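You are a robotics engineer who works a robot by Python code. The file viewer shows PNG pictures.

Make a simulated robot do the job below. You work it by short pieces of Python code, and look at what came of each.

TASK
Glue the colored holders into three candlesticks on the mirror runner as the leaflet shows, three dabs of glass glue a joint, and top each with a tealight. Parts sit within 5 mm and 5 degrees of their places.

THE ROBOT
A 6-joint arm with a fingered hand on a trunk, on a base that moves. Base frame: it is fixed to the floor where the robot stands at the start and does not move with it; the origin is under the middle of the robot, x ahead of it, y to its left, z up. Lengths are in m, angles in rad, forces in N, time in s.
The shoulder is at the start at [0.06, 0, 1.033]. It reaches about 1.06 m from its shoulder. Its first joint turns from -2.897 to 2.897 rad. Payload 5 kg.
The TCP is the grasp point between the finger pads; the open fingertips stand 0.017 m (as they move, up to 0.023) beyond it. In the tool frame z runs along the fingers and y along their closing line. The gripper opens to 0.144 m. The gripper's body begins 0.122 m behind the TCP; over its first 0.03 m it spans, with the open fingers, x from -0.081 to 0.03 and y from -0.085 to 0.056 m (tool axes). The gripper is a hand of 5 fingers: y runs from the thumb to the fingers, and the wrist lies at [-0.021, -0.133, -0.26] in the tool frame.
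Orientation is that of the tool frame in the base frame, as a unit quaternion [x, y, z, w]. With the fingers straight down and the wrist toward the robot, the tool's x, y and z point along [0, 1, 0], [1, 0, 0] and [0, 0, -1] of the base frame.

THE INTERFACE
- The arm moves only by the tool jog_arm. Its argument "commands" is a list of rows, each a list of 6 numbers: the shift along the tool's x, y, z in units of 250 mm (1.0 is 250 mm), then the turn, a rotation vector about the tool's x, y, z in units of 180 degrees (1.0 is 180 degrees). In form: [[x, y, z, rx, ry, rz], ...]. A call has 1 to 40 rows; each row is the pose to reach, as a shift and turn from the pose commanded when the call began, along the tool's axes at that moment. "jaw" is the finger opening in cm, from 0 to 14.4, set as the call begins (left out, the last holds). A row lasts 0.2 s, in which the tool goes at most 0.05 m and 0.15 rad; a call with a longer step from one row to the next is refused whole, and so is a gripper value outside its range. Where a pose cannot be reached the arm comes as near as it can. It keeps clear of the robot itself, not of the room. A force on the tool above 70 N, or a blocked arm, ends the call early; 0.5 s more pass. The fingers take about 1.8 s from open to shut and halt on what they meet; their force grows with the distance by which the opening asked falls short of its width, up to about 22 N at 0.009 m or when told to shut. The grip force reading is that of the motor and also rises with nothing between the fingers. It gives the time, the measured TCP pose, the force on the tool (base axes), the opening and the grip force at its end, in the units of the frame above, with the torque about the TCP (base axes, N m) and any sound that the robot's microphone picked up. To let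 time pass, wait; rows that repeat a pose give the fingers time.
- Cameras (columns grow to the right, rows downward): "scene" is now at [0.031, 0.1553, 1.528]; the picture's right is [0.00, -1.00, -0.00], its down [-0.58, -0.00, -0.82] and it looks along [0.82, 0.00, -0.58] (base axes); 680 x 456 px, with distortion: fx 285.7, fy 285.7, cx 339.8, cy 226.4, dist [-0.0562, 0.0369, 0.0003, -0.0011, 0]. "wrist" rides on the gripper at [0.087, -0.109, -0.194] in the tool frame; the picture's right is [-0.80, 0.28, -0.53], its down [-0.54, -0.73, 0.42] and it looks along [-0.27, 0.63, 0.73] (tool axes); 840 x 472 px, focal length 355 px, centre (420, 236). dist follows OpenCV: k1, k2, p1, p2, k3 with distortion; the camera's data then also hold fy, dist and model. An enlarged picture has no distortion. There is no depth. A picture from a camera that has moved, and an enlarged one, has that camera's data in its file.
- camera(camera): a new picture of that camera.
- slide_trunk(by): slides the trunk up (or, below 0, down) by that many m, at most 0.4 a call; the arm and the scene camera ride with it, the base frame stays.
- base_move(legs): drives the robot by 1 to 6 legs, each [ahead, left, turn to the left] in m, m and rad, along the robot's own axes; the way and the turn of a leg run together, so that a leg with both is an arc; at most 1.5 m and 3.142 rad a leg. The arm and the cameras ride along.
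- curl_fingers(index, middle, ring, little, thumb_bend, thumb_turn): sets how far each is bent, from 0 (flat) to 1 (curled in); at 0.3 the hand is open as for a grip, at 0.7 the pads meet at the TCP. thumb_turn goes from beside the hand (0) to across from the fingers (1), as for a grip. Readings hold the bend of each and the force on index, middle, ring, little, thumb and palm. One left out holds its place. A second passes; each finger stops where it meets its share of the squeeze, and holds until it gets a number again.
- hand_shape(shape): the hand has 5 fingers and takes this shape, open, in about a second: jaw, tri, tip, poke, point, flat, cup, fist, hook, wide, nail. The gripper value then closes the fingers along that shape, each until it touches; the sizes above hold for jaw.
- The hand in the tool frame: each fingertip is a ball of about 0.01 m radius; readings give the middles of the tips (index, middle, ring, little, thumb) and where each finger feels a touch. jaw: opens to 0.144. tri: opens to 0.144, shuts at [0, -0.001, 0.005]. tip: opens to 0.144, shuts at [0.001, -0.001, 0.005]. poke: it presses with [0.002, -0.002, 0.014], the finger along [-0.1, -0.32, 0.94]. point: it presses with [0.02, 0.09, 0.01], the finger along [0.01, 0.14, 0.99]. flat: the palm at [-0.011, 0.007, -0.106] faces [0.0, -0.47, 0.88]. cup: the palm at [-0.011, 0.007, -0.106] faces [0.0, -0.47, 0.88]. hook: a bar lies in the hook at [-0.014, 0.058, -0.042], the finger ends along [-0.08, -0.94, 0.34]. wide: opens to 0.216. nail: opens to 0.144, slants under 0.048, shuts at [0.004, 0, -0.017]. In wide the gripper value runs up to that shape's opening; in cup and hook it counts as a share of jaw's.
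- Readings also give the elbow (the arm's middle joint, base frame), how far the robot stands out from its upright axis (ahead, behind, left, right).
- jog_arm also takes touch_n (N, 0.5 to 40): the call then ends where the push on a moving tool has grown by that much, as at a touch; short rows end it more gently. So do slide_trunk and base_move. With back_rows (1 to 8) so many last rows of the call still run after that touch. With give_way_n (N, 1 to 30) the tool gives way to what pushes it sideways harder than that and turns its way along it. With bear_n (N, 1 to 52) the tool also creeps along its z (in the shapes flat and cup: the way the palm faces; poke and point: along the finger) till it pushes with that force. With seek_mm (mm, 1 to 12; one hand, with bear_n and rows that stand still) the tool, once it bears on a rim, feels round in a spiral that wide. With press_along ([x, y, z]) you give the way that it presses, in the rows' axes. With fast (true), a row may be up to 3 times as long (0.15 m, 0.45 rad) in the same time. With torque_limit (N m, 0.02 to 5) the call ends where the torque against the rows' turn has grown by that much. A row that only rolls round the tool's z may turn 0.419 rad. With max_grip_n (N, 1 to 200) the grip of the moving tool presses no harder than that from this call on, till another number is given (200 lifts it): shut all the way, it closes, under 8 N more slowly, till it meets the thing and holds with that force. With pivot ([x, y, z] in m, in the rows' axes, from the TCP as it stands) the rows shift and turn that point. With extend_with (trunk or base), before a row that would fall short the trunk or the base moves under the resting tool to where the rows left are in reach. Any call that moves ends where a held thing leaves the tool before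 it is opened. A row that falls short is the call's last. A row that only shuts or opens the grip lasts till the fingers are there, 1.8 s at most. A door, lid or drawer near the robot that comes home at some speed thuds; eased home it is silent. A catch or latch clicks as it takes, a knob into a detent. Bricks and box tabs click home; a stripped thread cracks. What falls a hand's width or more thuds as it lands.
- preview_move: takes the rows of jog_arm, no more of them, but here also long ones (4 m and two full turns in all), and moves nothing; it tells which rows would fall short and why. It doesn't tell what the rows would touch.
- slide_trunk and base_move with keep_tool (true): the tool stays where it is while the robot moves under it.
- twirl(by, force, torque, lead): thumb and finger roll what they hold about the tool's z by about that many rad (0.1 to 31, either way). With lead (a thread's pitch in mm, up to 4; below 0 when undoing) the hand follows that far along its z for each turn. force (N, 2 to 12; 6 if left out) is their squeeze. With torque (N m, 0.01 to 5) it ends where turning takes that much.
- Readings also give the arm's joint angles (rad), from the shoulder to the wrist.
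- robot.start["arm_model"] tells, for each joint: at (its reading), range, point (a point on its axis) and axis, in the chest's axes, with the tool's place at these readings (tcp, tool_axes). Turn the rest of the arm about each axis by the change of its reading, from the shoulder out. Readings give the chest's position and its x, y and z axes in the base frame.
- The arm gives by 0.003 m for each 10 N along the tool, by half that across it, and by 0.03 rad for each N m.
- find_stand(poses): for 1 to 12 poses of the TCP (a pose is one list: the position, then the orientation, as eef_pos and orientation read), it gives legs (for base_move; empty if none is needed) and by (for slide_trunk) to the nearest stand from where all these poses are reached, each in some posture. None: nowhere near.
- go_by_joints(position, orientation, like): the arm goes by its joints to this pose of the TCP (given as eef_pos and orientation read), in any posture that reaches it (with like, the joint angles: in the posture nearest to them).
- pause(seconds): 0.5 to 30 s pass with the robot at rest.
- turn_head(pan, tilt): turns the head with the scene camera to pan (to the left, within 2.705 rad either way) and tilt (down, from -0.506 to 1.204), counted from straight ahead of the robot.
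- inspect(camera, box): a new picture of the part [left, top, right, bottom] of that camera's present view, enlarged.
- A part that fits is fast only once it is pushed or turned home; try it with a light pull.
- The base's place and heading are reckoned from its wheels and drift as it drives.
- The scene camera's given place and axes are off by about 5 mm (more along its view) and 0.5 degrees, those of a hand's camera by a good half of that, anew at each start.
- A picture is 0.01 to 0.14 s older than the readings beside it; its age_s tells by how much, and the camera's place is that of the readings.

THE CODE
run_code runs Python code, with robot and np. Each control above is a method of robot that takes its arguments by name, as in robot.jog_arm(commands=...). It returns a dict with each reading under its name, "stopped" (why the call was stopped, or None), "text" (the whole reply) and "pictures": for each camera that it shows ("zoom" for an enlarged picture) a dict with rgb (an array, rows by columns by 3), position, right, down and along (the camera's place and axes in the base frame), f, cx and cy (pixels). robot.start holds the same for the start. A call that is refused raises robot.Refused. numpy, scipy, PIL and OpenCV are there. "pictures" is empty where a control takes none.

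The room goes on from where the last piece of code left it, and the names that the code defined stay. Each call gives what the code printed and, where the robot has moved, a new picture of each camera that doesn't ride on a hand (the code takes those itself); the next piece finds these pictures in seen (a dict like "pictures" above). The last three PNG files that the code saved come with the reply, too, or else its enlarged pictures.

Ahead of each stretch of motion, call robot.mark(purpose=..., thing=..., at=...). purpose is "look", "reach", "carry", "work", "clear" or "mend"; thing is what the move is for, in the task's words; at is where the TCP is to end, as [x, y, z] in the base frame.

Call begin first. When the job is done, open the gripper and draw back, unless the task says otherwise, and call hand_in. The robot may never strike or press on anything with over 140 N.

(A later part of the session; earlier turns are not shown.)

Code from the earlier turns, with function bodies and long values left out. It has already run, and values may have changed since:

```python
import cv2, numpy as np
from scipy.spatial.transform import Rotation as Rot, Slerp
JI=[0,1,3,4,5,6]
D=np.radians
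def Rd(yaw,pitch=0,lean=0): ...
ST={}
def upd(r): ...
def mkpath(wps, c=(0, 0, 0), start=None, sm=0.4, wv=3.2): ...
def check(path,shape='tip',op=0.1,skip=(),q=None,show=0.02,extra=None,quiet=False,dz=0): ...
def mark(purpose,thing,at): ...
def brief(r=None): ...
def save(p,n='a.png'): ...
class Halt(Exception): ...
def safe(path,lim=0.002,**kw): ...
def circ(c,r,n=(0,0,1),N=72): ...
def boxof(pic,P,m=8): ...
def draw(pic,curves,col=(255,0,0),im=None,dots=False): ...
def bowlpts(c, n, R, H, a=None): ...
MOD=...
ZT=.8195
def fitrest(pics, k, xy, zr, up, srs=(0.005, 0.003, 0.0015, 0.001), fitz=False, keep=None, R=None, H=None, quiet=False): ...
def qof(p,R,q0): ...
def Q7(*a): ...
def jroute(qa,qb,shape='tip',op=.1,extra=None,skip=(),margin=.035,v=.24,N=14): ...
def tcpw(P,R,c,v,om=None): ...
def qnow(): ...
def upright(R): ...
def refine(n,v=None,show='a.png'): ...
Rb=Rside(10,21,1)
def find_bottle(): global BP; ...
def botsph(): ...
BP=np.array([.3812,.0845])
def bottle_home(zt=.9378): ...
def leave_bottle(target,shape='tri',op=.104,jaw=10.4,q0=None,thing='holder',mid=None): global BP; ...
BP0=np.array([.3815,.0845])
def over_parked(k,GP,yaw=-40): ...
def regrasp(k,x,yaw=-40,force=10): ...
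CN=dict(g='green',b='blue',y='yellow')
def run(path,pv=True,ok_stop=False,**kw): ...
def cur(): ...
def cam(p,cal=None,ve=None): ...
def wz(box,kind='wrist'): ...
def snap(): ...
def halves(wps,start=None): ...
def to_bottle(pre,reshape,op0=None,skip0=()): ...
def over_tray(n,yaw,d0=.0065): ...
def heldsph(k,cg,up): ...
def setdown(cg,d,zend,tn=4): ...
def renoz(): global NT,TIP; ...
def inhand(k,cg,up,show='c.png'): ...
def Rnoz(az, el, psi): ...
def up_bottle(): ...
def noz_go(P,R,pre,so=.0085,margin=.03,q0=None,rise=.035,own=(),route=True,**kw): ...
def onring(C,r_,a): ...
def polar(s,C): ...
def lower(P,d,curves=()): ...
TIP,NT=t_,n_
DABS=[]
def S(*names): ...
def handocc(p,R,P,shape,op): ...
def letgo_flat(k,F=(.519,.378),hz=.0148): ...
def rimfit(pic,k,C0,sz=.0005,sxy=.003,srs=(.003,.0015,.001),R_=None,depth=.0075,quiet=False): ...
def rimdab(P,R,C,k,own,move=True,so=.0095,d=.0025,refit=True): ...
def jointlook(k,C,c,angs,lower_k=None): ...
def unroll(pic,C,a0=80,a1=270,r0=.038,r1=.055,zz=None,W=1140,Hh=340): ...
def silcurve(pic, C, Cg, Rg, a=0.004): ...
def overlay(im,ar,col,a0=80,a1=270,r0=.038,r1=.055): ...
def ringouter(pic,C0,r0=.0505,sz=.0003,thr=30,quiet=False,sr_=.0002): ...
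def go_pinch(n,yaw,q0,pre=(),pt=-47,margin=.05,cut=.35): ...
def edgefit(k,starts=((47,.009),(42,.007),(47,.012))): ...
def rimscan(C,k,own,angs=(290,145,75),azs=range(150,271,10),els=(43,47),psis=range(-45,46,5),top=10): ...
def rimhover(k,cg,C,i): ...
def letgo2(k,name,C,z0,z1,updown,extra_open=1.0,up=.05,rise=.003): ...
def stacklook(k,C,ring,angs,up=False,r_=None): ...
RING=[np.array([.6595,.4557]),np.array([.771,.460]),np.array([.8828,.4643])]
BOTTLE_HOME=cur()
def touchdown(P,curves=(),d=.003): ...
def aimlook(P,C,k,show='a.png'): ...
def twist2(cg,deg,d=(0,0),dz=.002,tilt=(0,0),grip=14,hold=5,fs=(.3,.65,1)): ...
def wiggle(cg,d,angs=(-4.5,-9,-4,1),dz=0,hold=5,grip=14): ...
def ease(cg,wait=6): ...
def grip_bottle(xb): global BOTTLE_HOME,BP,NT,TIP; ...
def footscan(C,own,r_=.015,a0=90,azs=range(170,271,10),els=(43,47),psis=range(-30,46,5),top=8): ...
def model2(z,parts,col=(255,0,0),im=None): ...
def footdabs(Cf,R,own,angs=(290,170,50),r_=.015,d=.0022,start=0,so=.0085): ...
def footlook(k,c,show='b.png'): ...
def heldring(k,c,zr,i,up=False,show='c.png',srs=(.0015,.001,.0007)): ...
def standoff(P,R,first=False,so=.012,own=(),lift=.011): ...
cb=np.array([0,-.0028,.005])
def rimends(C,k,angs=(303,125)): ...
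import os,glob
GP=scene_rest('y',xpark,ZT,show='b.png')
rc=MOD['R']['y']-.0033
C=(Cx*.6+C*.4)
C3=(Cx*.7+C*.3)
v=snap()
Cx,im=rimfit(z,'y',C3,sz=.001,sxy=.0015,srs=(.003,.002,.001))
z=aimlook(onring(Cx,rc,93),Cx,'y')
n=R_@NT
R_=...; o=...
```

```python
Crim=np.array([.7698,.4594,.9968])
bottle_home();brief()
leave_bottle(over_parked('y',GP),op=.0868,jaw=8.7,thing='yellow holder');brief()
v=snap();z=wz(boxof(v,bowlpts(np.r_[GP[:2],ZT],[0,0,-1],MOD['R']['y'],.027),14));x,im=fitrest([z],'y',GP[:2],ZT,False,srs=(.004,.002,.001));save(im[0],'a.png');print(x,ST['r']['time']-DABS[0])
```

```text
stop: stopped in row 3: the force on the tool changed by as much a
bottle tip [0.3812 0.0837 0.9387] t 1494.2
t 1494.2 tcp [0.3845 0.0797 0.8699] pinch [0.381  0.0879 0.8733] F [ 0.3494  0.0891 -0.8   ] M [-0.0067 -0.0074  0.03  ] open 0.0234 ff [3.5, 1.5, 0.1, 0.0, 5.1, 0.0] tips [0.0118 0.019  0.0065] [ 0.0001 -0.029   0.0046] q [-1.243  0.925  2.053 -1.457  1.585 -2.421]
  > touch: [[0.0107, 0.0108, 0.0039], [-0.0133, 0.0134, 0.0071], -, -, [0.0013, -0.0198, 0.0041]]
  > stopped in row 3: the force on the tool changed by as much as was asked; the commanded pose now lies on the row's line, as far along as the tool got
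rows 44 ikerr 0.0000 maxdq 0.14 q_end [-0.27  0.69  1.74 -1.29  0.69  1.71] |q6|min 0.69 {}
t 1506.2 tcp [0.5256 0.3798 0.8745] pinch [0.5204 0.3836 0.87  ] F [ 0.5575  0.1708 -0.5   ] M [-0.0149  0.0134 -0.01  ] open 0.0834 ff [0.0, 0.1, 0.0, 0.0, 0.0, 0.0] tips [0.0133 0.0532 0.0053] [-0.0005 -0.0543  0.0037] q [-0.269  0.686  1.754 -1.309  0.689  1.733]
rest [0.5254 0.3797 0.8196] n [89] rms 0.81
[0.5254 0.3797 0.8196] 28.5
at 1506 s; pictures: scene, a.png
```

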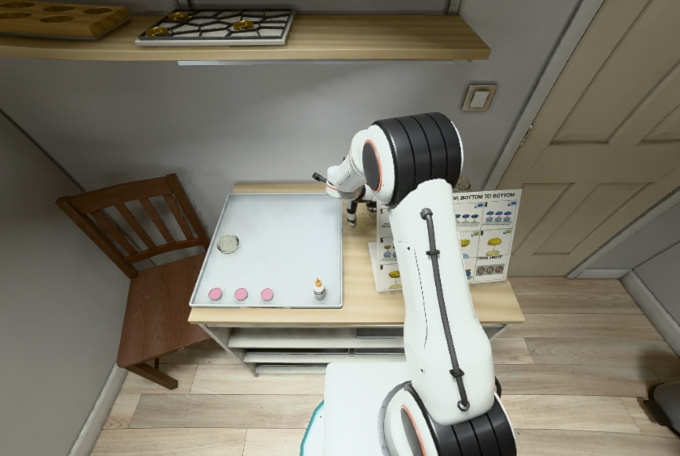

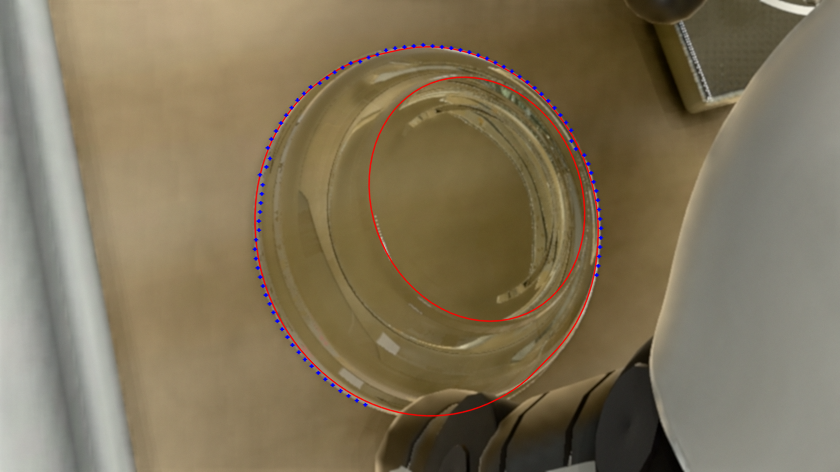

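```python
cg0=regrasp('y',x)
if ST['r']['finger forces'][4]<7: upd(robot.jog_arm(commands=[[0]*6]*2,jaw=0,max_grip_n=10));brief()
snap();cgm=inhand('y',cg0,False);print(cg0,cgm)
src='''
def carry3(k,cg,up,pts,own,go=True,show=.035,sm=.36,extra=None,op=None,shape='tri',thing=None):
    # pts: (place of the held point, yaw, speed)
    p0,R0=cur();y0=np.degrees(np.arctan2(-R0[0,1],R0[1,1]));Rz=lambda y:R0 if y is None else Rot.from_euler('z',D(y-y0)).as_matrix()@R0
    c0=p0+R0@cg;w=[(c0+[0,0,.005],R0,.03)]+[(np.array(P,float),Rz(y),v) for P,y,v in pts]
    pa=mkpath(w,cg,sm=sm);op=op or 2*MOD['R'][k]-.006
    o=safe(pa[3:-1],shape=shape,op=op,extra=heldsph(k,cg,up) if extra is None else extra,lim=.002,show=show);safe(pa[-3:],shape=shape,op=op+.014,skip=(own,'mirror'),q=o['q'],lim=.002,show=show)
    if not go: return pa
    mark('carry',thing or CN[k]+' holder',pa[-1][0]);return run(pa)
'''
open('/workdir/lib81.py','w').write(src);exec(src)
p0,R0=cur();c0=p0+R0@cgm
pts=[(c0+[0,0,.045],None,.1),((.565,.425,.965),-33,.2),((.675,.455,1.011),-24,.2),((.745,.4592,1.0115),-26,.12),((.7700,.4594,1.0058),-35,.06)]
pa=carry3('y',cgm,False,pts,'s1f',go=False);print(len(pa));print(np.round([p+R_@cgm for p,R_ in pa],3))
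```

```text
t 1509.0 tcp [0.5254 0.3788 0.8375] pinch [0.5208 0.3825 0.8328] F [-0.2677 -0.2972  0.    ] M [-0.0431  0.0119  0.    ] open 0.0652 ff [3.8, 3.6, 0.0, 0.0, 8.2, 0.0] tips [0.0123 0.0438 0.0046] [-0.0006 -0.0441  0.0047] q [-0.267  0.761  1.733 -1.36   0.667  1.808]
  > mean force: [-0.17, -0.3, 0.23]
  > touch: [[0.0116, 0.035, 0.0085], [-0.0097, 0.0341, 0.0082], -, -, [0.0009, -0.0354, 0.0069]]
cg model [0.0006 0.0005 0.018 ] seen [ 0.0005 -0.0007  0.018 ] touch y 7.499999999999868e-05
[0.0006 0.0005 0.018 ] [ 0.0006 -0.0001  0.018 ]
rows 14 ikerr 0.0000 maxdq 0.20 q_end [ 0.18  0.61  1.45 -0.68  0.62  0.64] |q6|min 0.55 {'shelf': (0.0243, 'j6', 13), 'leaflet': (0.0299, 'side3', 0), 's0d': (0.0234, 'mtip', 2), 's1e': (0.034, 'held', 13), 's1f': (0.0073, 'held', 13)}
rows 3 ikerr 0.0000 maxdq 0.04 q_end [ 0.18  0.61  1.44 -0.68  0.63  0.65] |q6|min 0.61 {'shelf': (0.0241, 'j6', 2)}
18
[[0.525 0.38  0.822]
 [0.525 0.38  0.832]
 [0.525 0.38  0.85 ]
 [0.53  0.385 0.875]
 [0.541 0.399 0.907]
 [0.555 0.414 0.94 ]
 [0.577 0.427 0.967]
 [0.609 0.437 0.983]
 [0.644 0.447 0.998]
 [0.676 0.454 1.009]
 [0.701 0.457 1.011]
 [0.725 0.458 1.011]
 [0.743 0.459 1.011]
 [0.752 0.459 1.01 ]
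 [0.758 0.459 1.009]
 [0.764 0.459 1.007]
 [0.769 0.459 1.006]
 [0.77  0.459 1.006]]
at 1509 s; pictures: scene, c.png
```

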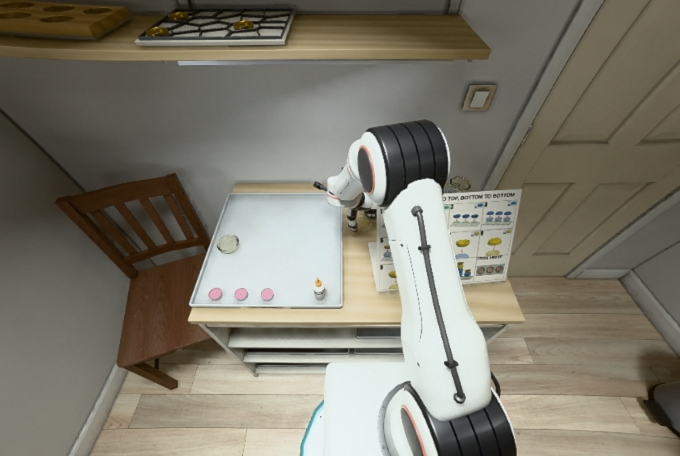

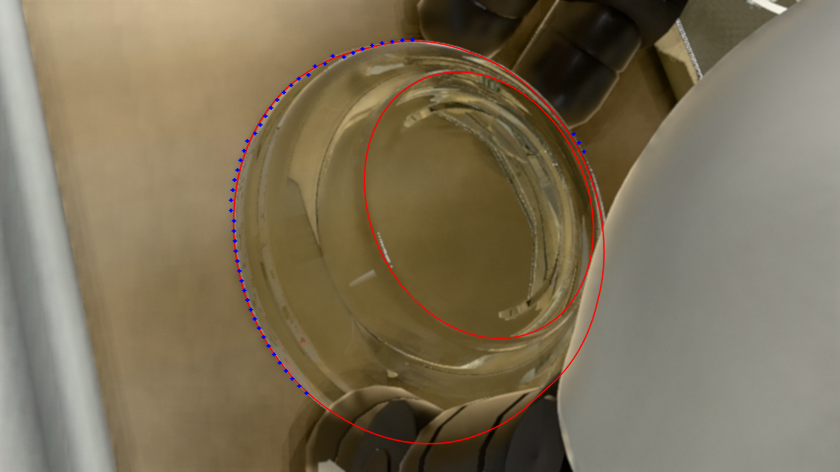

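```python
cg=np.array([.0005,-.0003,.018])
pts=[(c0+[0,0,.045],None,.1),((.565,.425,.968),-33,.2),((.675,.455,1.014),-24,.2),((.748,.4592,1.0135),-26,.12),((.7700,.4594,1.0058),-35,.06)]
carry3('y',cg,False,pts,'s1f');brief()
c,xh,xl=rimhover('y',cg,Crim,1)
print(xh,xl)
```

```text
rows 14 ikerr 0.0000 maxdq 0.20 q_end [ 0.18  0.61  1.45 -0.67  0.62  0.64] |q6|min 0.56 {'shelf': (0.0241, 'j6', 13), 'leaflet': (0.0305, 'side3', 0), 's0d': (0.024, 'mtip', 2), 's1e': (0.0341, 'held', 13), 's1f': (0.0074, 'held', 13)}
rows 3 ikerr 0.0000 maxdq 0.04 q_end [ 0.18  0.61  1.44 -0.68  0.63  0.65] |q6|min 0.61 {'shelf': (0.024, 'j6', 2)}
t 1513.6 tcp [0.772  0.4584 1.0228] pinch [0.7668 0.4616 1.0175] F [ 0.5354  0.5944 -1.4   ] M [ 0.0149 -0.0134  0.01  ] open 0.0635 ff [4.8, 3.6, 0.0, 0.0, 8.5, 0.1] tips [0.0129 0.0432 0.0059] [-0.0006 -0.0441  0.0047] q [ 0.18   0.609  1.449 -0.693  0.627  0.658]
  > touch: [[0.0127, 0.035, 0.0075], [-0.0099, 0.0334, 0.0082], -, -, [0.001, -0.036, 0.007]]
held by model [0.7715 0.4588 1.0049] since 35.9
rest [0.7718 0.4593 1.0049] n [8] rms 0.07
rest [0.7703 0.4594 0.9968] n [9] rms 0.41
held-lower mm: seen [ 1.6 -0.1] model [ 1.7 -0.6]
[0.7718 0.4593 1.0049] [0.7703 0.4594 0.9968]
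at 1514 s; pictures: scene, a.png, b.png, c.png
```

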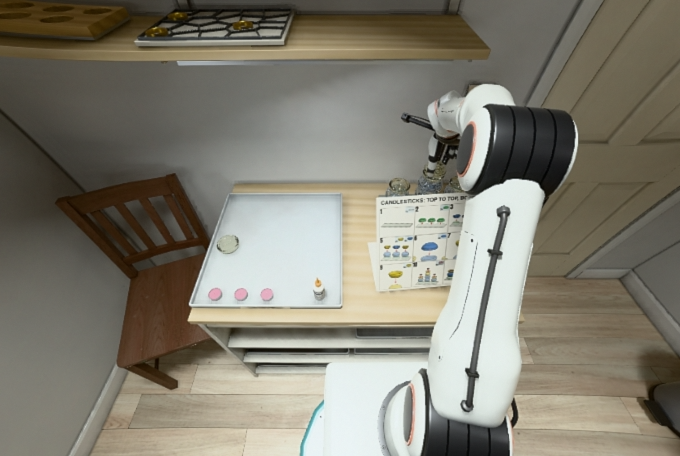

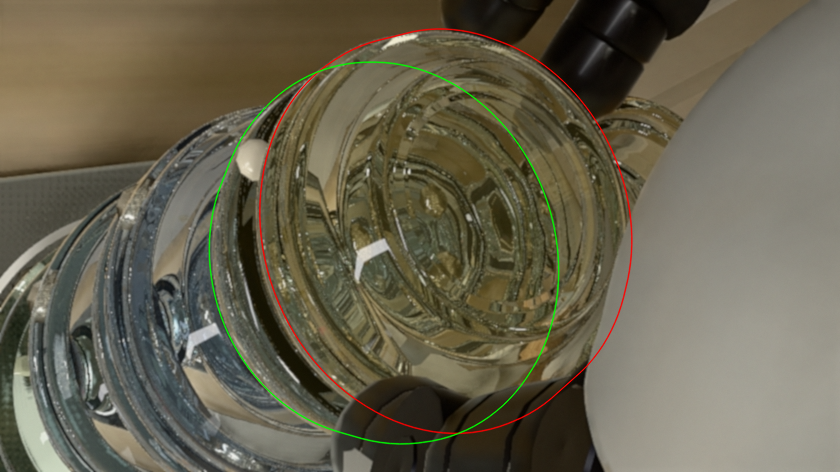

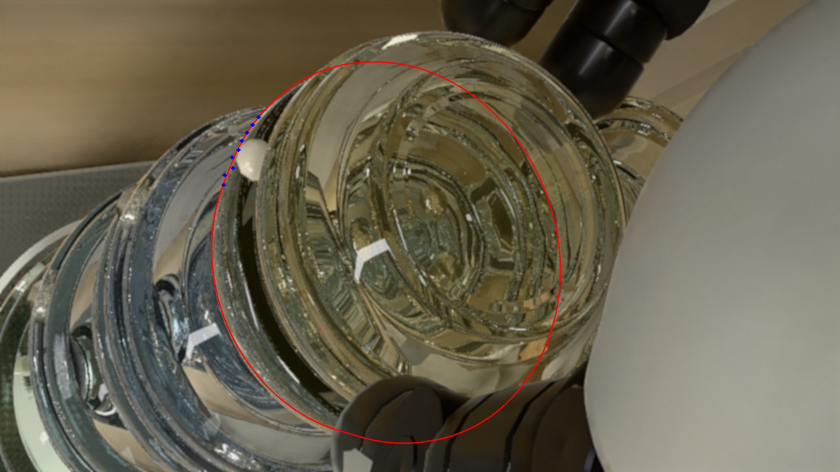

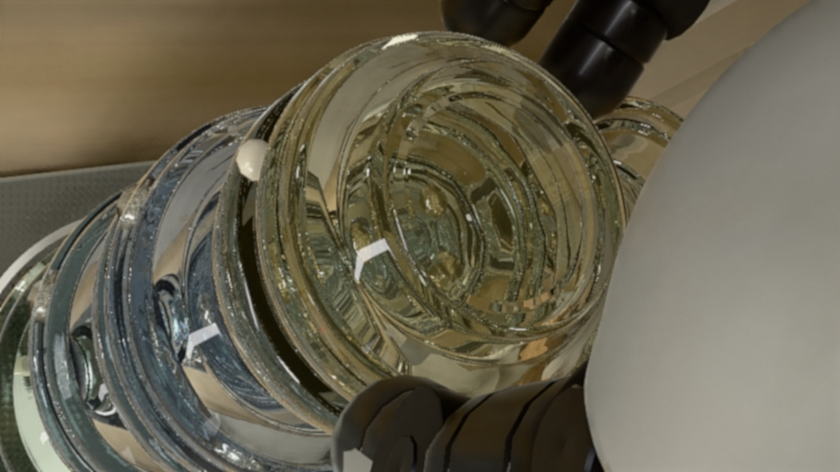

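```python
c,v=setdown(cg,[-.0006,.0007],.9963,tn=5)
z=jointlook('y',np.array([.7703,.4594,.9968]),c,(143,299,99))
xh,xr=heldring('y',c,.9968,1)
```

```text
stop: stopped in row 5: the force on the tool changed by as much a
t 1515.2 tcp [0.7705 0.4591 1.0157] pinch [0.765  0.4617 1.0101] F [-0.1565 -1.0703  0.8   ] M [ 0.0134  0.0149 -0.02  ] open 0.063 ff [5.0, 3.5, 0.1, 0.0, 8.7, 0.1] tips [0.0127 0.042  0.0064] [-0.0006 -0.0441  0.0047] q [ 0.178  0.618  1.452 -0.702  0.614  0.677]
  > touch: [[0.0121, 0.0356, 0.0078], [-0.0096, 0.0341, 0.008], -, -, [-0.0005, -0.0363, 0.0066]]
  > stopped in row 5: the force on the tool changed by as much as was asked; the commanded pose now lies on the row's line, as far along as the tool got
held by model [0.7707 0.4597 0.9978] since first dab 37.5
rest [0.77   0.4594 0.9968] n [51] rms 0.59
holder-ring mm: seen [ -1.2  -0.8 163.7] model [ -0.6  -0.5 164.7] ring [0.7713 0.4602] 67
at 1515 s; pictures: scene, a.png, b.png, c.png
```

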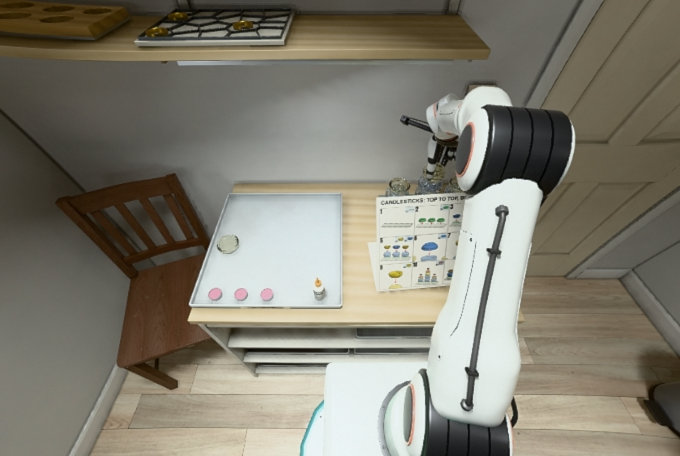

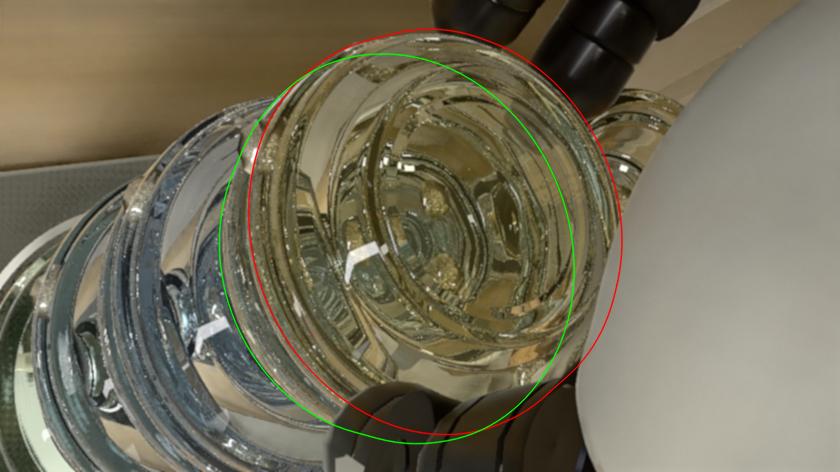

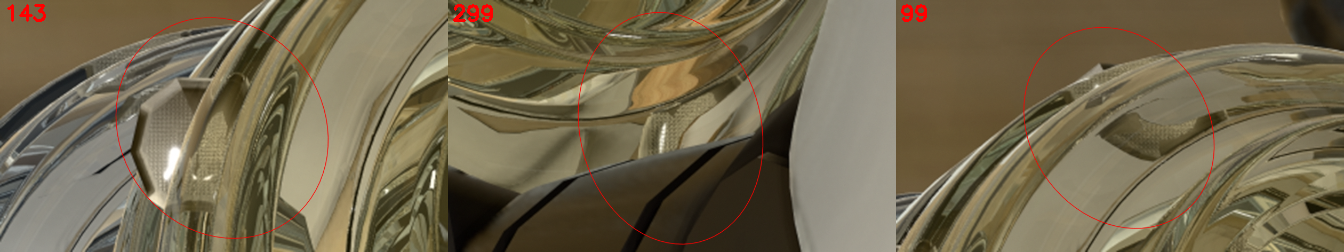

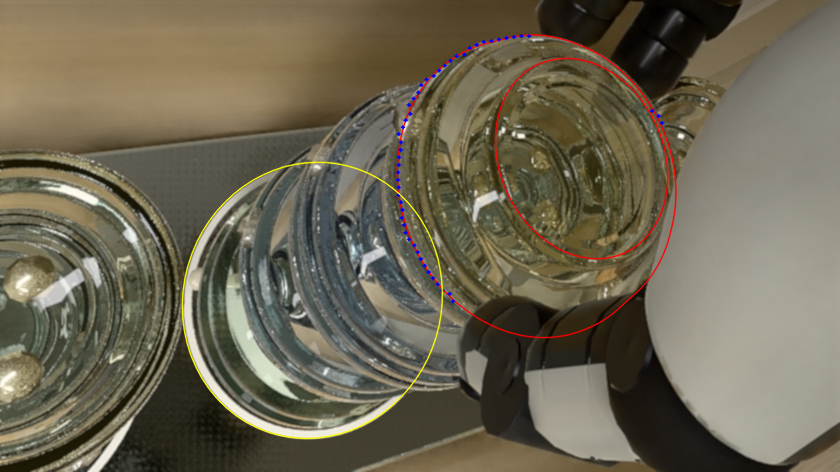

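```python
ease(cg,wait=.6)
pre=letgo2('y','s1g',[.7699,.4592],.9968,1.0245,-1,extra_open=1.1,up=.03,rise=.002)
p0,R0=cur();w=[(p0+[0,0,.008],R0,.07),(np.r_[p0[:2]+[-.001,-.001],1.046],Rd(-21,0,-.5),.08)]
pa=mkpath(w);safe(pa,shape='tri',op=.087,lim=.0005,show=.035)
run(pa,pv=False);brief()
xh,xr=stacklook('y',[.7699,.4592,.9968],RING[1],(143,299,99))
print(xh,xr,ST['r']['time']-DABS[0])
```

```text
ease: turn -0.2 up 0.0000
t 1517.1 tcp [0.7705 0.4589 1.0162] pinch [0.7652 0.4618 1.0105] F [-0.1417 -1.3527  1.7   ] M [-0.0052 -0.0357 -0.02  ] open 0.0642 ff [2.2, 1.5, 0.1, 0.0, 4.1, 0.1] tips [0.0121 0.0434 0.0064] [ 0.     -0.0449  0.005 ] q [ 0.178  0.616  1.454 -0.703  0.614  0.677]
  > mean force: [-0.09, -0.65, 1.01]
  > touch: [[0.0123, 0.0356, 0.0079], [-0.0093, 0.0336, 0.0092], -, -, [0.0008, -0.0365, 0.0066]]
open 0.0862 [0.0, 0.0, 0.1, 0.1, 0.0, 0.1]
rows 8 ikerr 0.0000 maxdq 0.11 q_end [ 0.23  0.57  1.46 -0.32  0.55  0.13] |q6|min 0.55 {'shelf': (0.0223, 'j6', 2), 's1f': (0.0142, 'ttip', 0), 's1g': (0.0077, 'ttip', 0)}
t 1520.5 tcp [0.7691 0.4586 1.0447] pinch [0.7623 0.4599 1.0399] F [-0.8326 -0.3268 -0.4   ] M [0.0282 0.0015 0.01  ] open 0.0871 ff [0.0, 0.0, 0.0, 0.0, 0.0, 0.0] tips [0.0133 0.053  0.0062] [ 0.0003 -0.0555  0.0034] q [ 0.236  0.569  1.454 -0.319  0.552  0.131]
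ring outer [0.7716 0.4597 0.8331 0.0507] n 65 rms 0.10
rest [0.7697 0.4592 0.9968] n [90] rms 0.68
holder-ring mm [ -1.8  -0.5 163.8]
[0.7697 0.4592 0.9968] [0.7716 0.4597 0.8331 0.0507] 42.799999999999955
at 1520 s; pictures: scene, a.png, b.png
```

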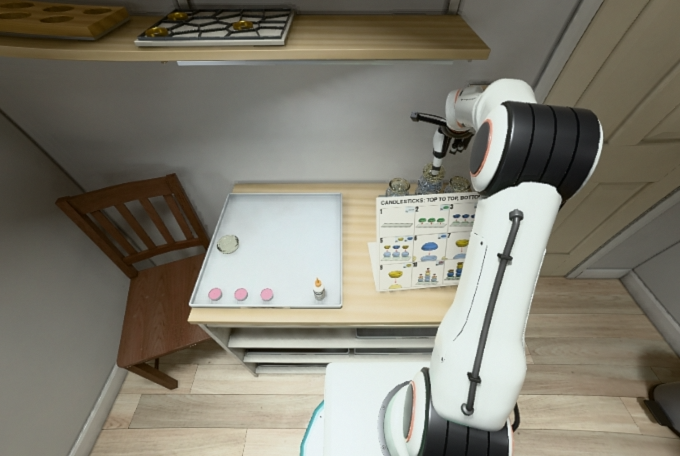

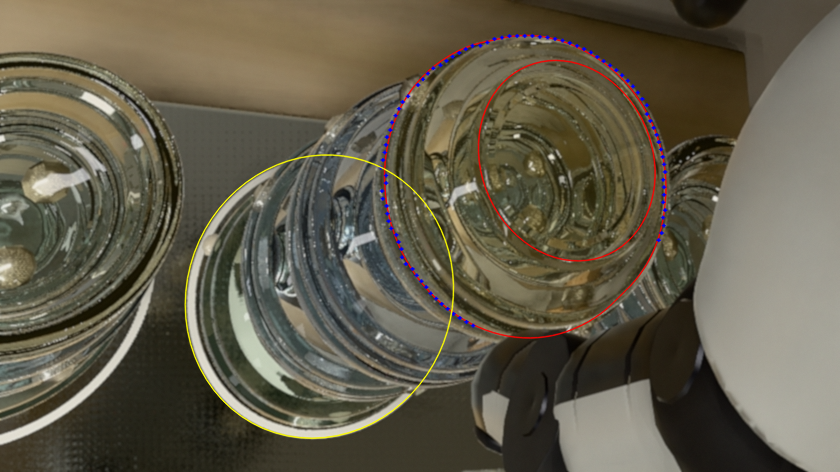

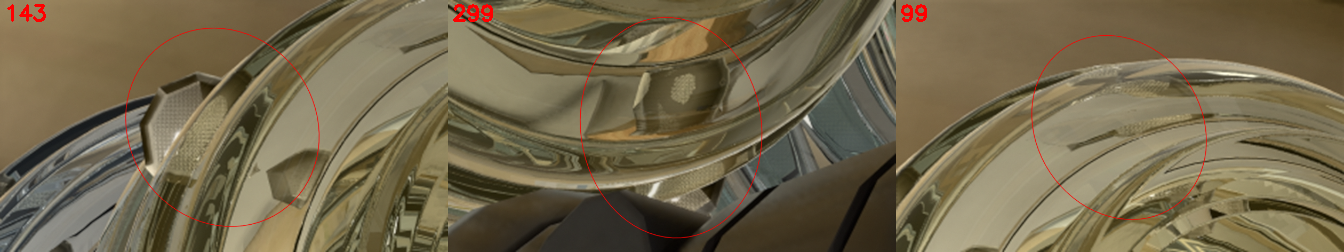

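```python
p0,R0=cur()
pre=[(p0+[-.035,.002,0],R0,.1),(p0+[-.085,-.012,-.008],R0,.16)]
Gb=np.r_[BP,.8665];w=tcpw(Gb-Rb[:,2]*.06+[0,0,.014],Rb,cb,.2)
qa=qof(pre[-1][0],pre[-1][1],qnow());qb=qof(w[0],w[1],Q7(-1.4,.86,2.09,-1.36,1.68,-2.45))
A,B_=halves(list(pre)+jroute(qa,qb,'tri',.087,margin=.055));pa=mkpath(A);pb=mkpath(B_,start=pa[-1])
o=check(pa,'tri',.087,show=.05);o2=check(pb,'tri',.08,q=o['q'],show=.05)
print(np.round([p for p,_ in pa+pb][::3],3))
```

```text
rows 29 ikerr 0.0000 maxdq 0.20 q_end [-0.76  0.49  1.61 -0.71  1.51 -1.33] |q6|min 0.54 {'shelf': (0.0245, 'j6', 2), 'leaflet': (0.0499, 'lDIP', 9), 's0d': (0.0482, 'mtip', 6), 's1f': (0.0292, 'mtip', 3), 's1g': (0.0129, 'mtip', 2)}
rows 23 ikerr 0.0000 maxdq 0.13 q_end [-1.4   0.86  2.09 -1.36  1.68 -2.46] |q6|min 1.51 {'table': (0.0461, 'mtip', 17), 'trayrim': (0.0442, 'ttip', 18), 'glue': (0.0453, 'ttip', 19), 'plate': (0.0249, 'back1', 22)}
[[0.765 0.459 1.045]
 [0.696 0.449 1.038]
 [0.577 0.395 1.011]
 [0.472 0.317 1.016]
 [0.429 0.258 1.023]
 [0.409 0.216 1.03 ]
 [0.393 0.186 1.035]
 [0.38  0.163 1.039]
 [0.364 0.149 1.037]
 [0.349 0.139 1.034]
 [0.341 0.135 1.028]
 [0.319 0.124 1.013]
 [0.299 0.106 0.99 ]
 [0.286 0.08  0.959]
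 [0.298 0.043 0.921]
 [0.338 0.019 0.896]
 [0.367 0.019 0.896]
 [0.373 0.024 0.904]]
at 1520 s; pictures: none, as the robot has not moved
```

```python
to_bottle(pre,False);brief()
xb,im=find_bottle();save(im,'a.png')
```

```text
rows 28 ikerr 0.0000 maxdq 0.20 q_end [-0.76  0.5   1.6  -0.71  1.52 -1.32] |q6|min 0.54 {'s1g': (0.0129, 'mtip', 1)}
rows 23 ikerr 0.0000 maxdq 0.13 q_end [-1.4   0.86  2.09 -1.36  1.68 -2.46] |q6|min 1.51 {}
t 1533.2 tcp [0.373  0.0237 0.9043] pinch [0.3731 0.0308 0.9087] F [ 0.3715 -0.3346 -0.1   ] M [-0.0134 -0.0149  0.04  ] open 0.0644 ff [0.0, 0.0, 0.0, 0.0, 0.0, 0.0] tips [0.0137 0.0415 0.0057] [-0.0004 -0.0438  0.0042] q [-1.391  0.855  2.098 -1.367  1.676 -2.456]
bottle [0.3827 0.085  0.938 ] shift mm [1.4 1.3] 80
at 1533 s; pictures: scene, a.png
```

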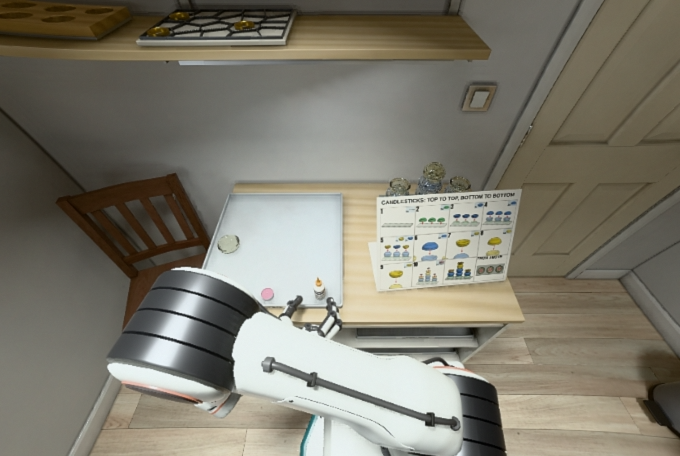

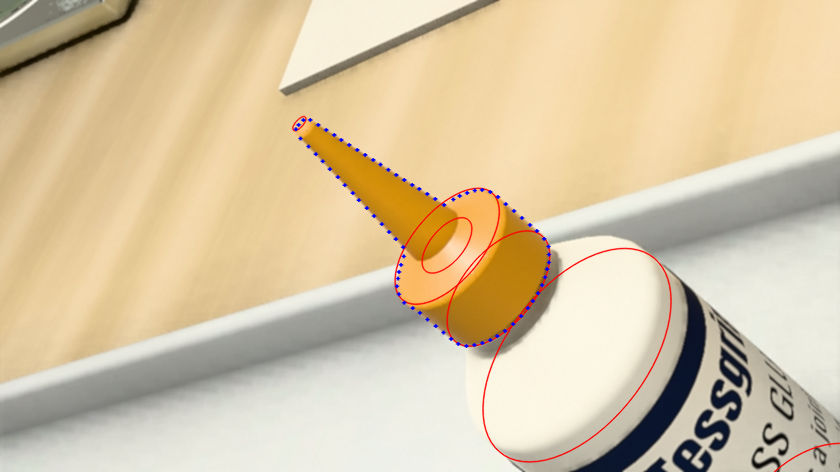

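```python
sv=robot.camera(camera='scene')['pictures']['scene'];sv['kind']='scene'
z=wz([370,150,530,295],'scene');save(z['rgb'],'a.png')
z2=wz([380,0,520,95],'scene')
def boxlines(a,b):
    L=[]
    for w_ in (a[1],b[1]):
        for z_ in (a[2],b[2]): L.append(np.linspace([.3,w_,z_],[b[0],w_,z_],20))
    for z_ in (a[2],b[2]): L.append(np.linspace([b[0],a[1],z_],[b[0],b[1],z_],20))
    L.append(np.linspace([b[0],a[1],a[2]],[b[0],a[1],b[2]],5));return L
save(draw(z2,boxlines((-.6,.345,1.378),(.79,.62,1.42))),'b.png')
print(cam(sv)['position'],cam(sv)['along']);print(robot.start['pictures'].keys() if 'pictures' in robot.start else None, os.listdir('/workdir/pics')[:60])
```

```text
[ 0.4433 -0.3074  1.642 ] [-0.0018  0.6325 -0.7745]
dict_keys(['scene', 'wrist']) []
at 1533 s; pictures: a.png, b.png
```

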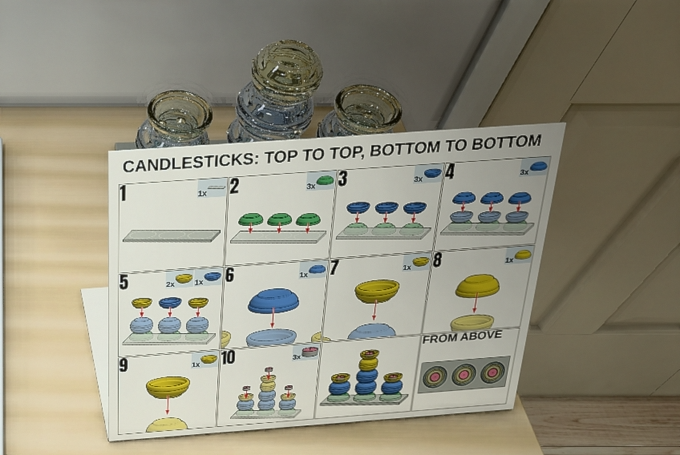

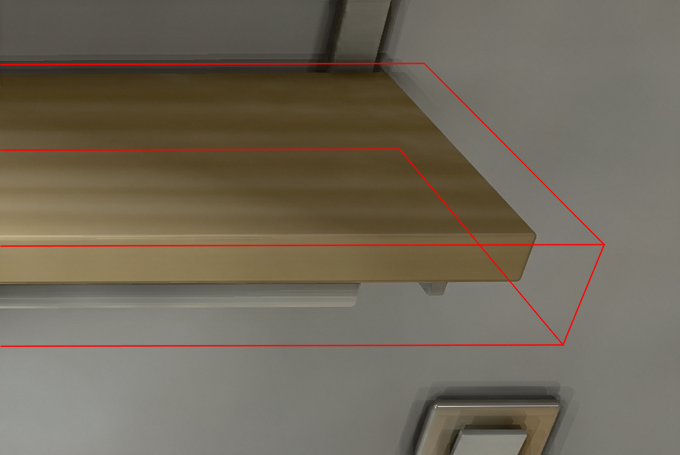

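```python
im=grip_bottle(xb);save(im,'a.png');print(ST['r']['finger forces'])
Cf=np.array([.7699,.4593,1.0238]);own=('s1g',)
res=footscan(Cf,own,r_=.0135,azs=range(170,241,10),els=(47,),psis=range(-30,21,5))
for a_ in ((200,47,-10),(200,47,-15),(190,47,-20),(210,47,-10),(210,47,-5)):
    R=Rnoz(*a_);n=R@NT;print(a_)
    for ang in (290,170,50):
        P=onring(Cf,.0135,ang)
        for rise in (0,.03):
            p_=P-n*.017+[0,0,rise]-R@TIP;q=qof(p_,R,Q7(0,.7,1.5,-1.8,1,.2));o=check([(p_,R)],'tri',.03,q=q,extra=botsph()[1:],show=.05,quiet=True,skip=own)
            print('   ',ang,rise,{k:v[:2] for k,v in o['best'].items() if v[0]<.045})
```

```text
off in tool mm [-0.7  0.1  0. ]
t 1537.2 tcp [0.3836 0.0809 0.8699] pinch [0.3839 0.0886 0.8739] F [ 0.1486 -0.1338  1.3   ] M [ 0.0216 -0.006   0.03  ] open 0.0263 ff [2.9, 1.6, 0.0, 0.1, 4.4, 0.0] tips [0.0129 0.0235 0.0064] [ 0.     -0.0255  0.0052] q [-1.251  0.962  2.035 -1.491  1.625 -2.407]
  > mean force: [-0.06, 0.18, 0.22]
  > touch: [[0.0118, 0.0151, 0.0038], [-0.0119, 0.0154, 0.0057], -, -, [0.0007, -0.0175, 0.0044]]
nozzle tip [ 0.0653 -0.0008 -0.0213] e 20.7 side -0.0 n 80 rms 0.32 world [0.3842 0.0832 0.9387]
[2.9, 1.6, 0.0, 0.1, 4.4, 0.0]
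   ((0.0294, 170, 47, -30, 14, 198, [-0.1, 0.9, 1.2, -1.8, 1.3, 0.2]), 0.032)
   ((0.0293, 190, 47, -30, 14, 218, [-0.0, 0.7, 1.5, -2.0, 0.9, 0.6]), 0.032)
   ((0.0292, 180, 47, -30, 14, 208, [-0.0, 0.8, 1.4, -1.9, 1.1, 0.4]), 0.032)
   ((0.0285, 170, 47, -25, 16, 193, [-0.1, 0.9, 1.1, -1.7, 1.4, 0.1]), 0.033)
   ((0.0284, 190, 47, -25, 16, 213, [-0.0, 0.7, 1.4, -1.9, 1.0, 0.4]), 0.033)
   ((0.0283, 180, 47, -25, 16, 203, [-0.0, 0.8, 1.3, -1.8, 1.2, 0.2]), 0.033)
   ((0.0279, 200, 47, -25, 16, 223, [0.0, 0.7, 1.6, -2.0, 0.8, 0.5]), 0.033)
   ((0.0278, 170, 47, -20, 17, 189, [-0.1, 1.0, 0.9, -1.7, 1.5, -0.1]), 0.033)
(200, 47, -10)
    290 0 {}
    290 0.03 {'shelf': (0.0292, 'j6')}
    170 0 {}
    170 0.03 {'shelf': (0.0293, 'j6')}
    50 0 {}
    50 0.03 {'shelf': (0.0293, 'j6')}
(200, 47, -15)
    290 0 {}
    290 0.03 {'shelf': (0.031, 'j6')}
    170 0 {}
    170 0.03 {'shelf': (0.0309, 'j6')}
    50 0 {}
    50 0.03 {'shelf': (0.0308, 'j6')}
(190, 47, -20)
    290 0 {}
    290 0.03 {'shelf': (0.034, 'j6')}
    170 0 {}
    170 0.03 {'shelf': (0.0339, 'j6')}
    50 0 {}
    50 0.03 {'shelf': (0.0339, 'j6')}
(210, 47, -10)
    290 0 {'leaflet': (0.0444, 'cam')}
    290 0.03 {'shelf': (0.03, 'j6')}
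    170 0 {}
    170 0.03 {'shelf': (0.0294, 'j6')}
    50 0 {}
    50 0.03 {'shelf': (0.0293, 'j6')}
(210, 47, -5)
    290 0 {}
    290 0.03 {'shelf': (0.0292, 'j6')}
    170 0 {}
    170 0.03 {'shelf': (0.0292, 'j6')}
    50 0 {}
    50 0.03 {'shelf': (0.0292, 'j6')}
at 1537 s; pictures: scene, a.png
```

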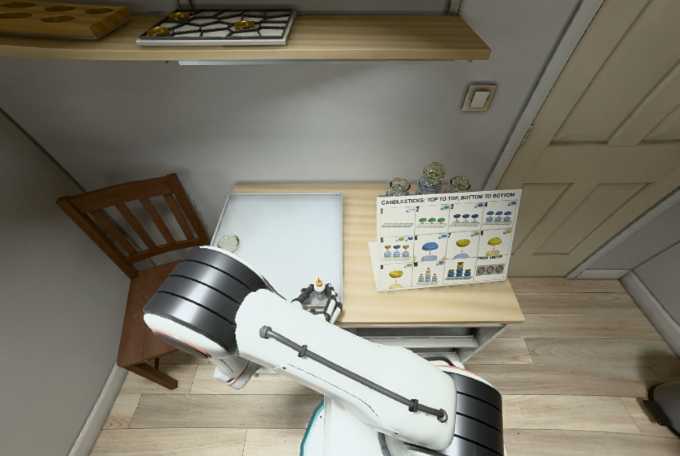

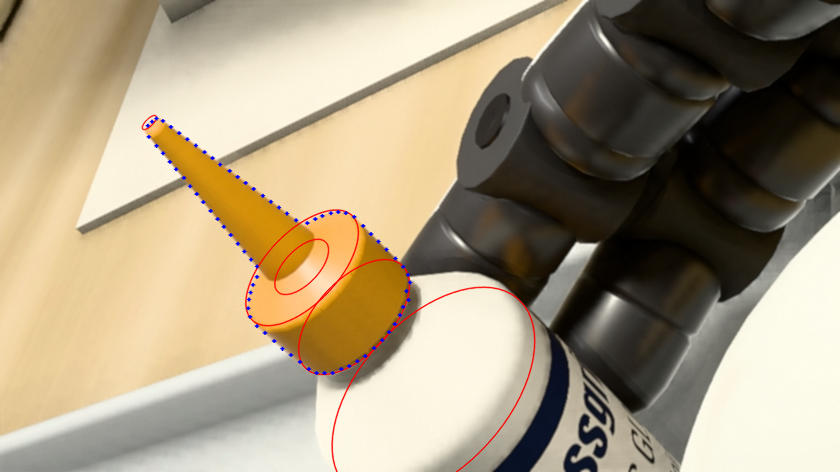

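```python
GLO=4
R=Rnoz(200,47,-15);P=onring(Cf,.0135,290);n=R@NT
h1=tcpw(P-n*.017+[0,0,.025],R,TIP,.16);pre=up_bottle()
qa=qof(pre[-1][0],pre[-1][1],qnow());qb=qof(h1[0],h1[1],Q7(.1,1.1,1.1,-1.5,.9,0))
o=check(mkpath(pre+jroute(qa,qb,'tri',.03,extra=botsph(),margin=.04))[2:],'tri',.03,extra=botsph()[1:],show=.04)
assert o['best']['shelf'][0]>.02 and o['best']['s1g'][0]>.012
mark('carry','glass glue bottle',P-R@TIP)
noz_go(P,R,pre=pre,margin=.04,rise=.025,own=own,so=.0105);brief()
renoz();v=snap()
z=wz(boxof(v,np.r_[circ(Cf,.03),circ(Cf-[0,0,.027],.042)],6))
p,R_=cur()
save(draw(z,[circ(Cf,.0243),circ(Cf-[0,0,.027],.0379),P,np.array([p+R_@TIP,p+R_@(TIP+NT*.0105)])]),'a.png')
```

```text
rows 28 ikerr 0.0000 maxdq 0.16 q_end [ 0.01  0.65  1.47 -1.73  0.9   0.14] |q6|min 0.90 {'shelf': (0.0361, 'j6', 27), 'leaflet': (0.0378, 'held', 16), 'trayrim': (0.0369, 'lPIP', 3)}
rows 31 ikerr 0.0000 maxdq 0.16 q_end [-0.    0.68  1.49 -1.79  0.91  0.22] |q6|min 0.90 {}
t 1544.8 tcp [0.8227 0.4668 1.0822] pinch [0.8258 0.4632 1.0751] F [-0.0817  0.2082 -1.    ] M [-0.026  -0.0438  0.01  ] open 0.0256 ff [2.5, 1.9, 0.0, 0.1, 4.4, 0.1] tips [0.0128 0.0212 0.0055] [ 0.     -0.0255  0.0052] q [-0.003  0.675  1.501 -1.794  0.904  0.225]
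  > touch: [[0.012, 0.0135, 0.0038], [-0.0119, 0.0152, 0.0061], -, -, [-0.0002, -0.017, 0.0041]]
nozzle tip [ 0.0648 -0.0016 -0.0215] e 20.7 side -0.5 n 80 rms 0.33 world [0.781  0.4489 1.031 ]
at 1545 s; pictures: scene, a.png
```

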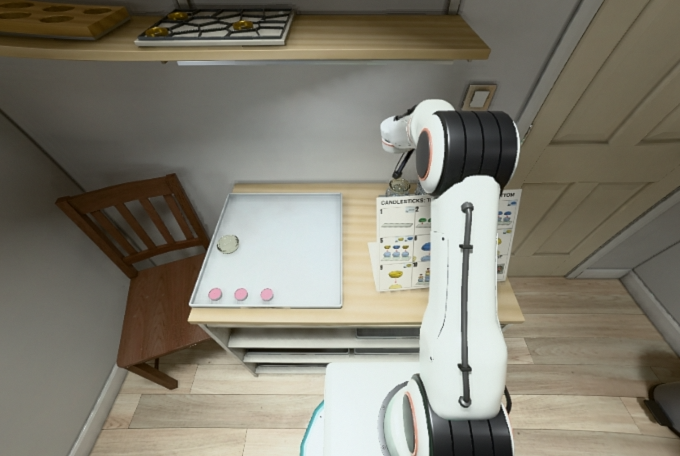

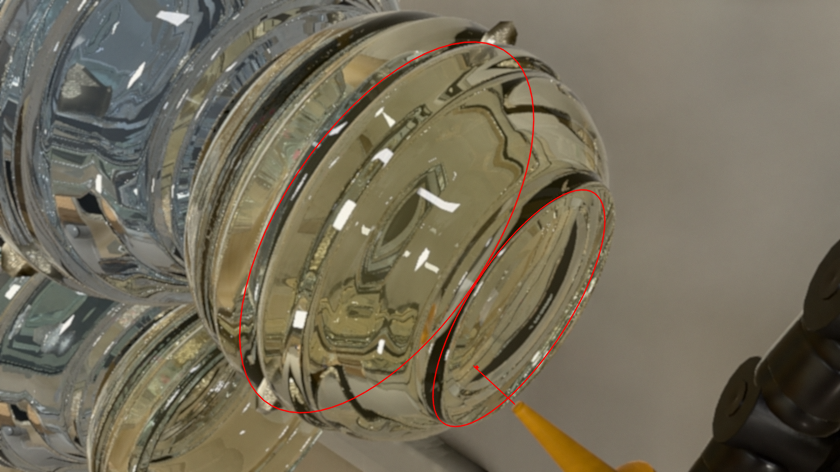

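```python
Cf=np.array([.7699,.4593,1.0246])
DABS.clear();mark('work','glass glue dabs on the yellow foot',P-R@TIP)
i,s=footdabs(Cf,R,own,r_=.0138,d=.0021);print(i,s,DABS)
```

```text
nozzle tip [ 0.0651 -0.0012 -0.0211] e 19.8 side -0.3 n 80 rms 0.34 world [0.7814 0.4491 1.0302]
  off axis mm [-1.1 -0.6  1.1]
t 1546.5 tip-P [ 1.8 -0.3  1.2] F [-0.31, -0.12, -0.2]
  dab seen, area 4023 off mm [ 0.7 -0.6  0. ]
  r 14.6 angle -68
nozzle tip [ 0.0644 -0.0015 -0.0218] e 21.0 side -0.4 n 80 rms 0.29 world [0.7613 0.4639 1.0336]
  off axis mm [ 1.7  0.2 -1.5]
t 1549.6 tip-P [ 0.5  1.6 -0.7] F [0.2, -0.3, -0.19]
  dab seen, area 3108 off mm [0.1 0.  0. ]
  r 13.7 angle 170
nozzle tip [ 0.065  -0.0015 -0.0212] e 20.5 side -0.5 n 80 rms 0.25 world [0.7854 0.4719 1.0308]
  off axis mm [-0.7  0.2  0.6]
t 1552.7 tip-P [0.6 0.5 0.9] F [-0.2, -0.11, -0.8]
  dab seen, area 4276 off mm [-0.7 -0.4  0. ]
  r 13.0 angle 51
2 [0.7781 0.4695 1.0246] [1546.5, 1549.6, 1552.7]
at 1553 s; pictures: scene, a.png
```

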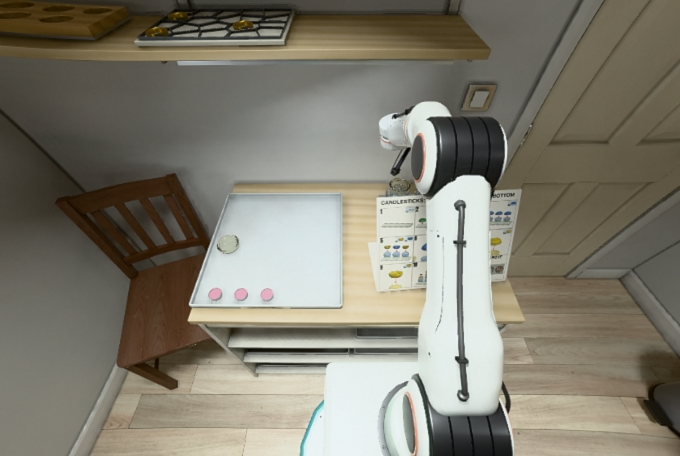

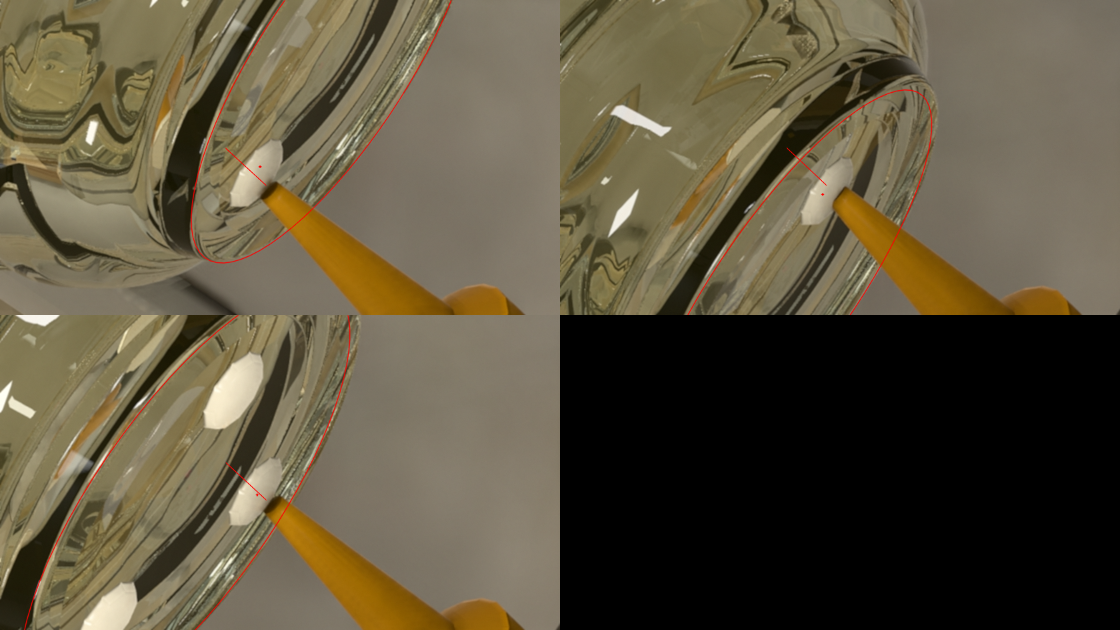

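```python
src='''
def bottle_home(zt=.9378,rise=.045,sh=.018):
    p0,R0=cur();Rh=upright(BOTTLE_HOME[1]);tp=np.r_[BP0,zt]
    up1=(p0+[0,0,rise],R0,.12);h1=tcpw(tp+[0,-.003,.05],Rh,TIP,.2);h2=tcpw(tp+[0,0,.005],Rh,TIP,.08)
    qa=qof(up1[0],up1[1],qnow());qb=qof(h1[0],h1[1],Q7(-1.26,.8,2.1,-1.48,1.69,-2.5));mark('carry','glass glue bottle',tp-Rh@TIP)
    wps=[up1]+jroute(qa,qb,'tri',.03,extra=botsph(),margin=.04)+[h2]
    pa=mkpath(wps);o=safe(pa[1:-2],shape='tri',op=.03,extra=botsph(),show=.04)
    if o['best']['shelf'][0]<sh: raise Halt('shelf')
    run(pa,jaw=0,max_grip_n=GLO)
    r=run(mkpath([(tp-[0,0,.003],Rh,.014)],TIP,sm=.1),touch_n=2,ok_stop=True,pv=False);p,R=cur();print('bottle tip',p+R@TIP,'t',r['time'])
    if (p+R@TIP)[2]>zt+.002: r=run(mkpath([(tp-[0,0,.001],Rh,.014)],TIP,sm=.1),touch_n=2.5,ok_stop=True,pv=False);p,R=cur();print('bottle tip',p+R@TIP)
'''
open('/workdir/lib82.py','w').write(src);exec(src)
bottle_home(rise=.035);brief()
leave_bottle(over_tray('y3',-36),op=.0868,jaw=8.7,thing='yellow holder');brief()
x=refine('y3');print(x,ST['r']['time']-DABS[0])
```

```text
rows 29 ikerr 0.0000 maxdq 0.13 q_end [-1.25  0.91  2.06 -1.49  1.64 -2.43] |q6|min 0.92 {'table': (0.0219, 'held', 28), 'leaflet': (0.037, 'held', 13), 'trayrim': (0.0179, 'held', 28), 's1g': (0.0326, 'held', 0)}
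stop: stopped in row 3: the force on the tool changed by as much a
bottle tip [0.3809 0.0843 0.9385] t 1561.5
t 1561.5 tcp [0.3815 0.0812 0.8702] pinch [0.3801 0.0893 0.8738] F [ 0.1634 -0.4163 -0.3   ] M [-0.0082  0.0208 -0.02  ] open 0.0235 ff [3.5, 2.6, 0.0, 0.0, 6.0, 0.0] tips [0.0127 0.0217 0.007 ] [-0.0006 -0.0271  0.0049] q [-1.253  0.96   2.032 -1.492  1.625 -2.405]
  > touch: [[0.0112, 0.0129, 0.0053], [-0.0118, 0.0145, 0.0057], -, -, [-0.0008, -0.0184, 0.0031]]
  > stopped in row 3: the force on the tool changed by as much as was asked; the commanded pose now lies on the row's line, as far along as the tool got
rows 45 ikerr 0.0000 maxdq 0.14 q_end [-0.96  1.16  0.81 -1.13  1.5   1.41] |q6|min 1.00 {}
t 1574.1 tcp [0.0561 0.2651 0.8879] pinch [0.0508 0.2679 0.883 ] F [-0.186  -0.5054  0.2   ] M [-0.0201 -0.0223  0.01  ] open 0.0849 ff [0.0, 0.0, 0.0, 0.1, 0.0, 0.0] tips [0.0123 0.0531 0.0059] [-0.0004 -0.055   0.0039] q [-0.97   1.159  0.826 -1.134  1.494  1.424]
rest [0.0596 0.2633 0.8546] n [86] rms 0.41
shift mm [ 1.5 -2.6  0.9]
[0.0596 0.2633 0.8546] 27.59999999999991
at 1574 s; pictures: scene, a.png
```

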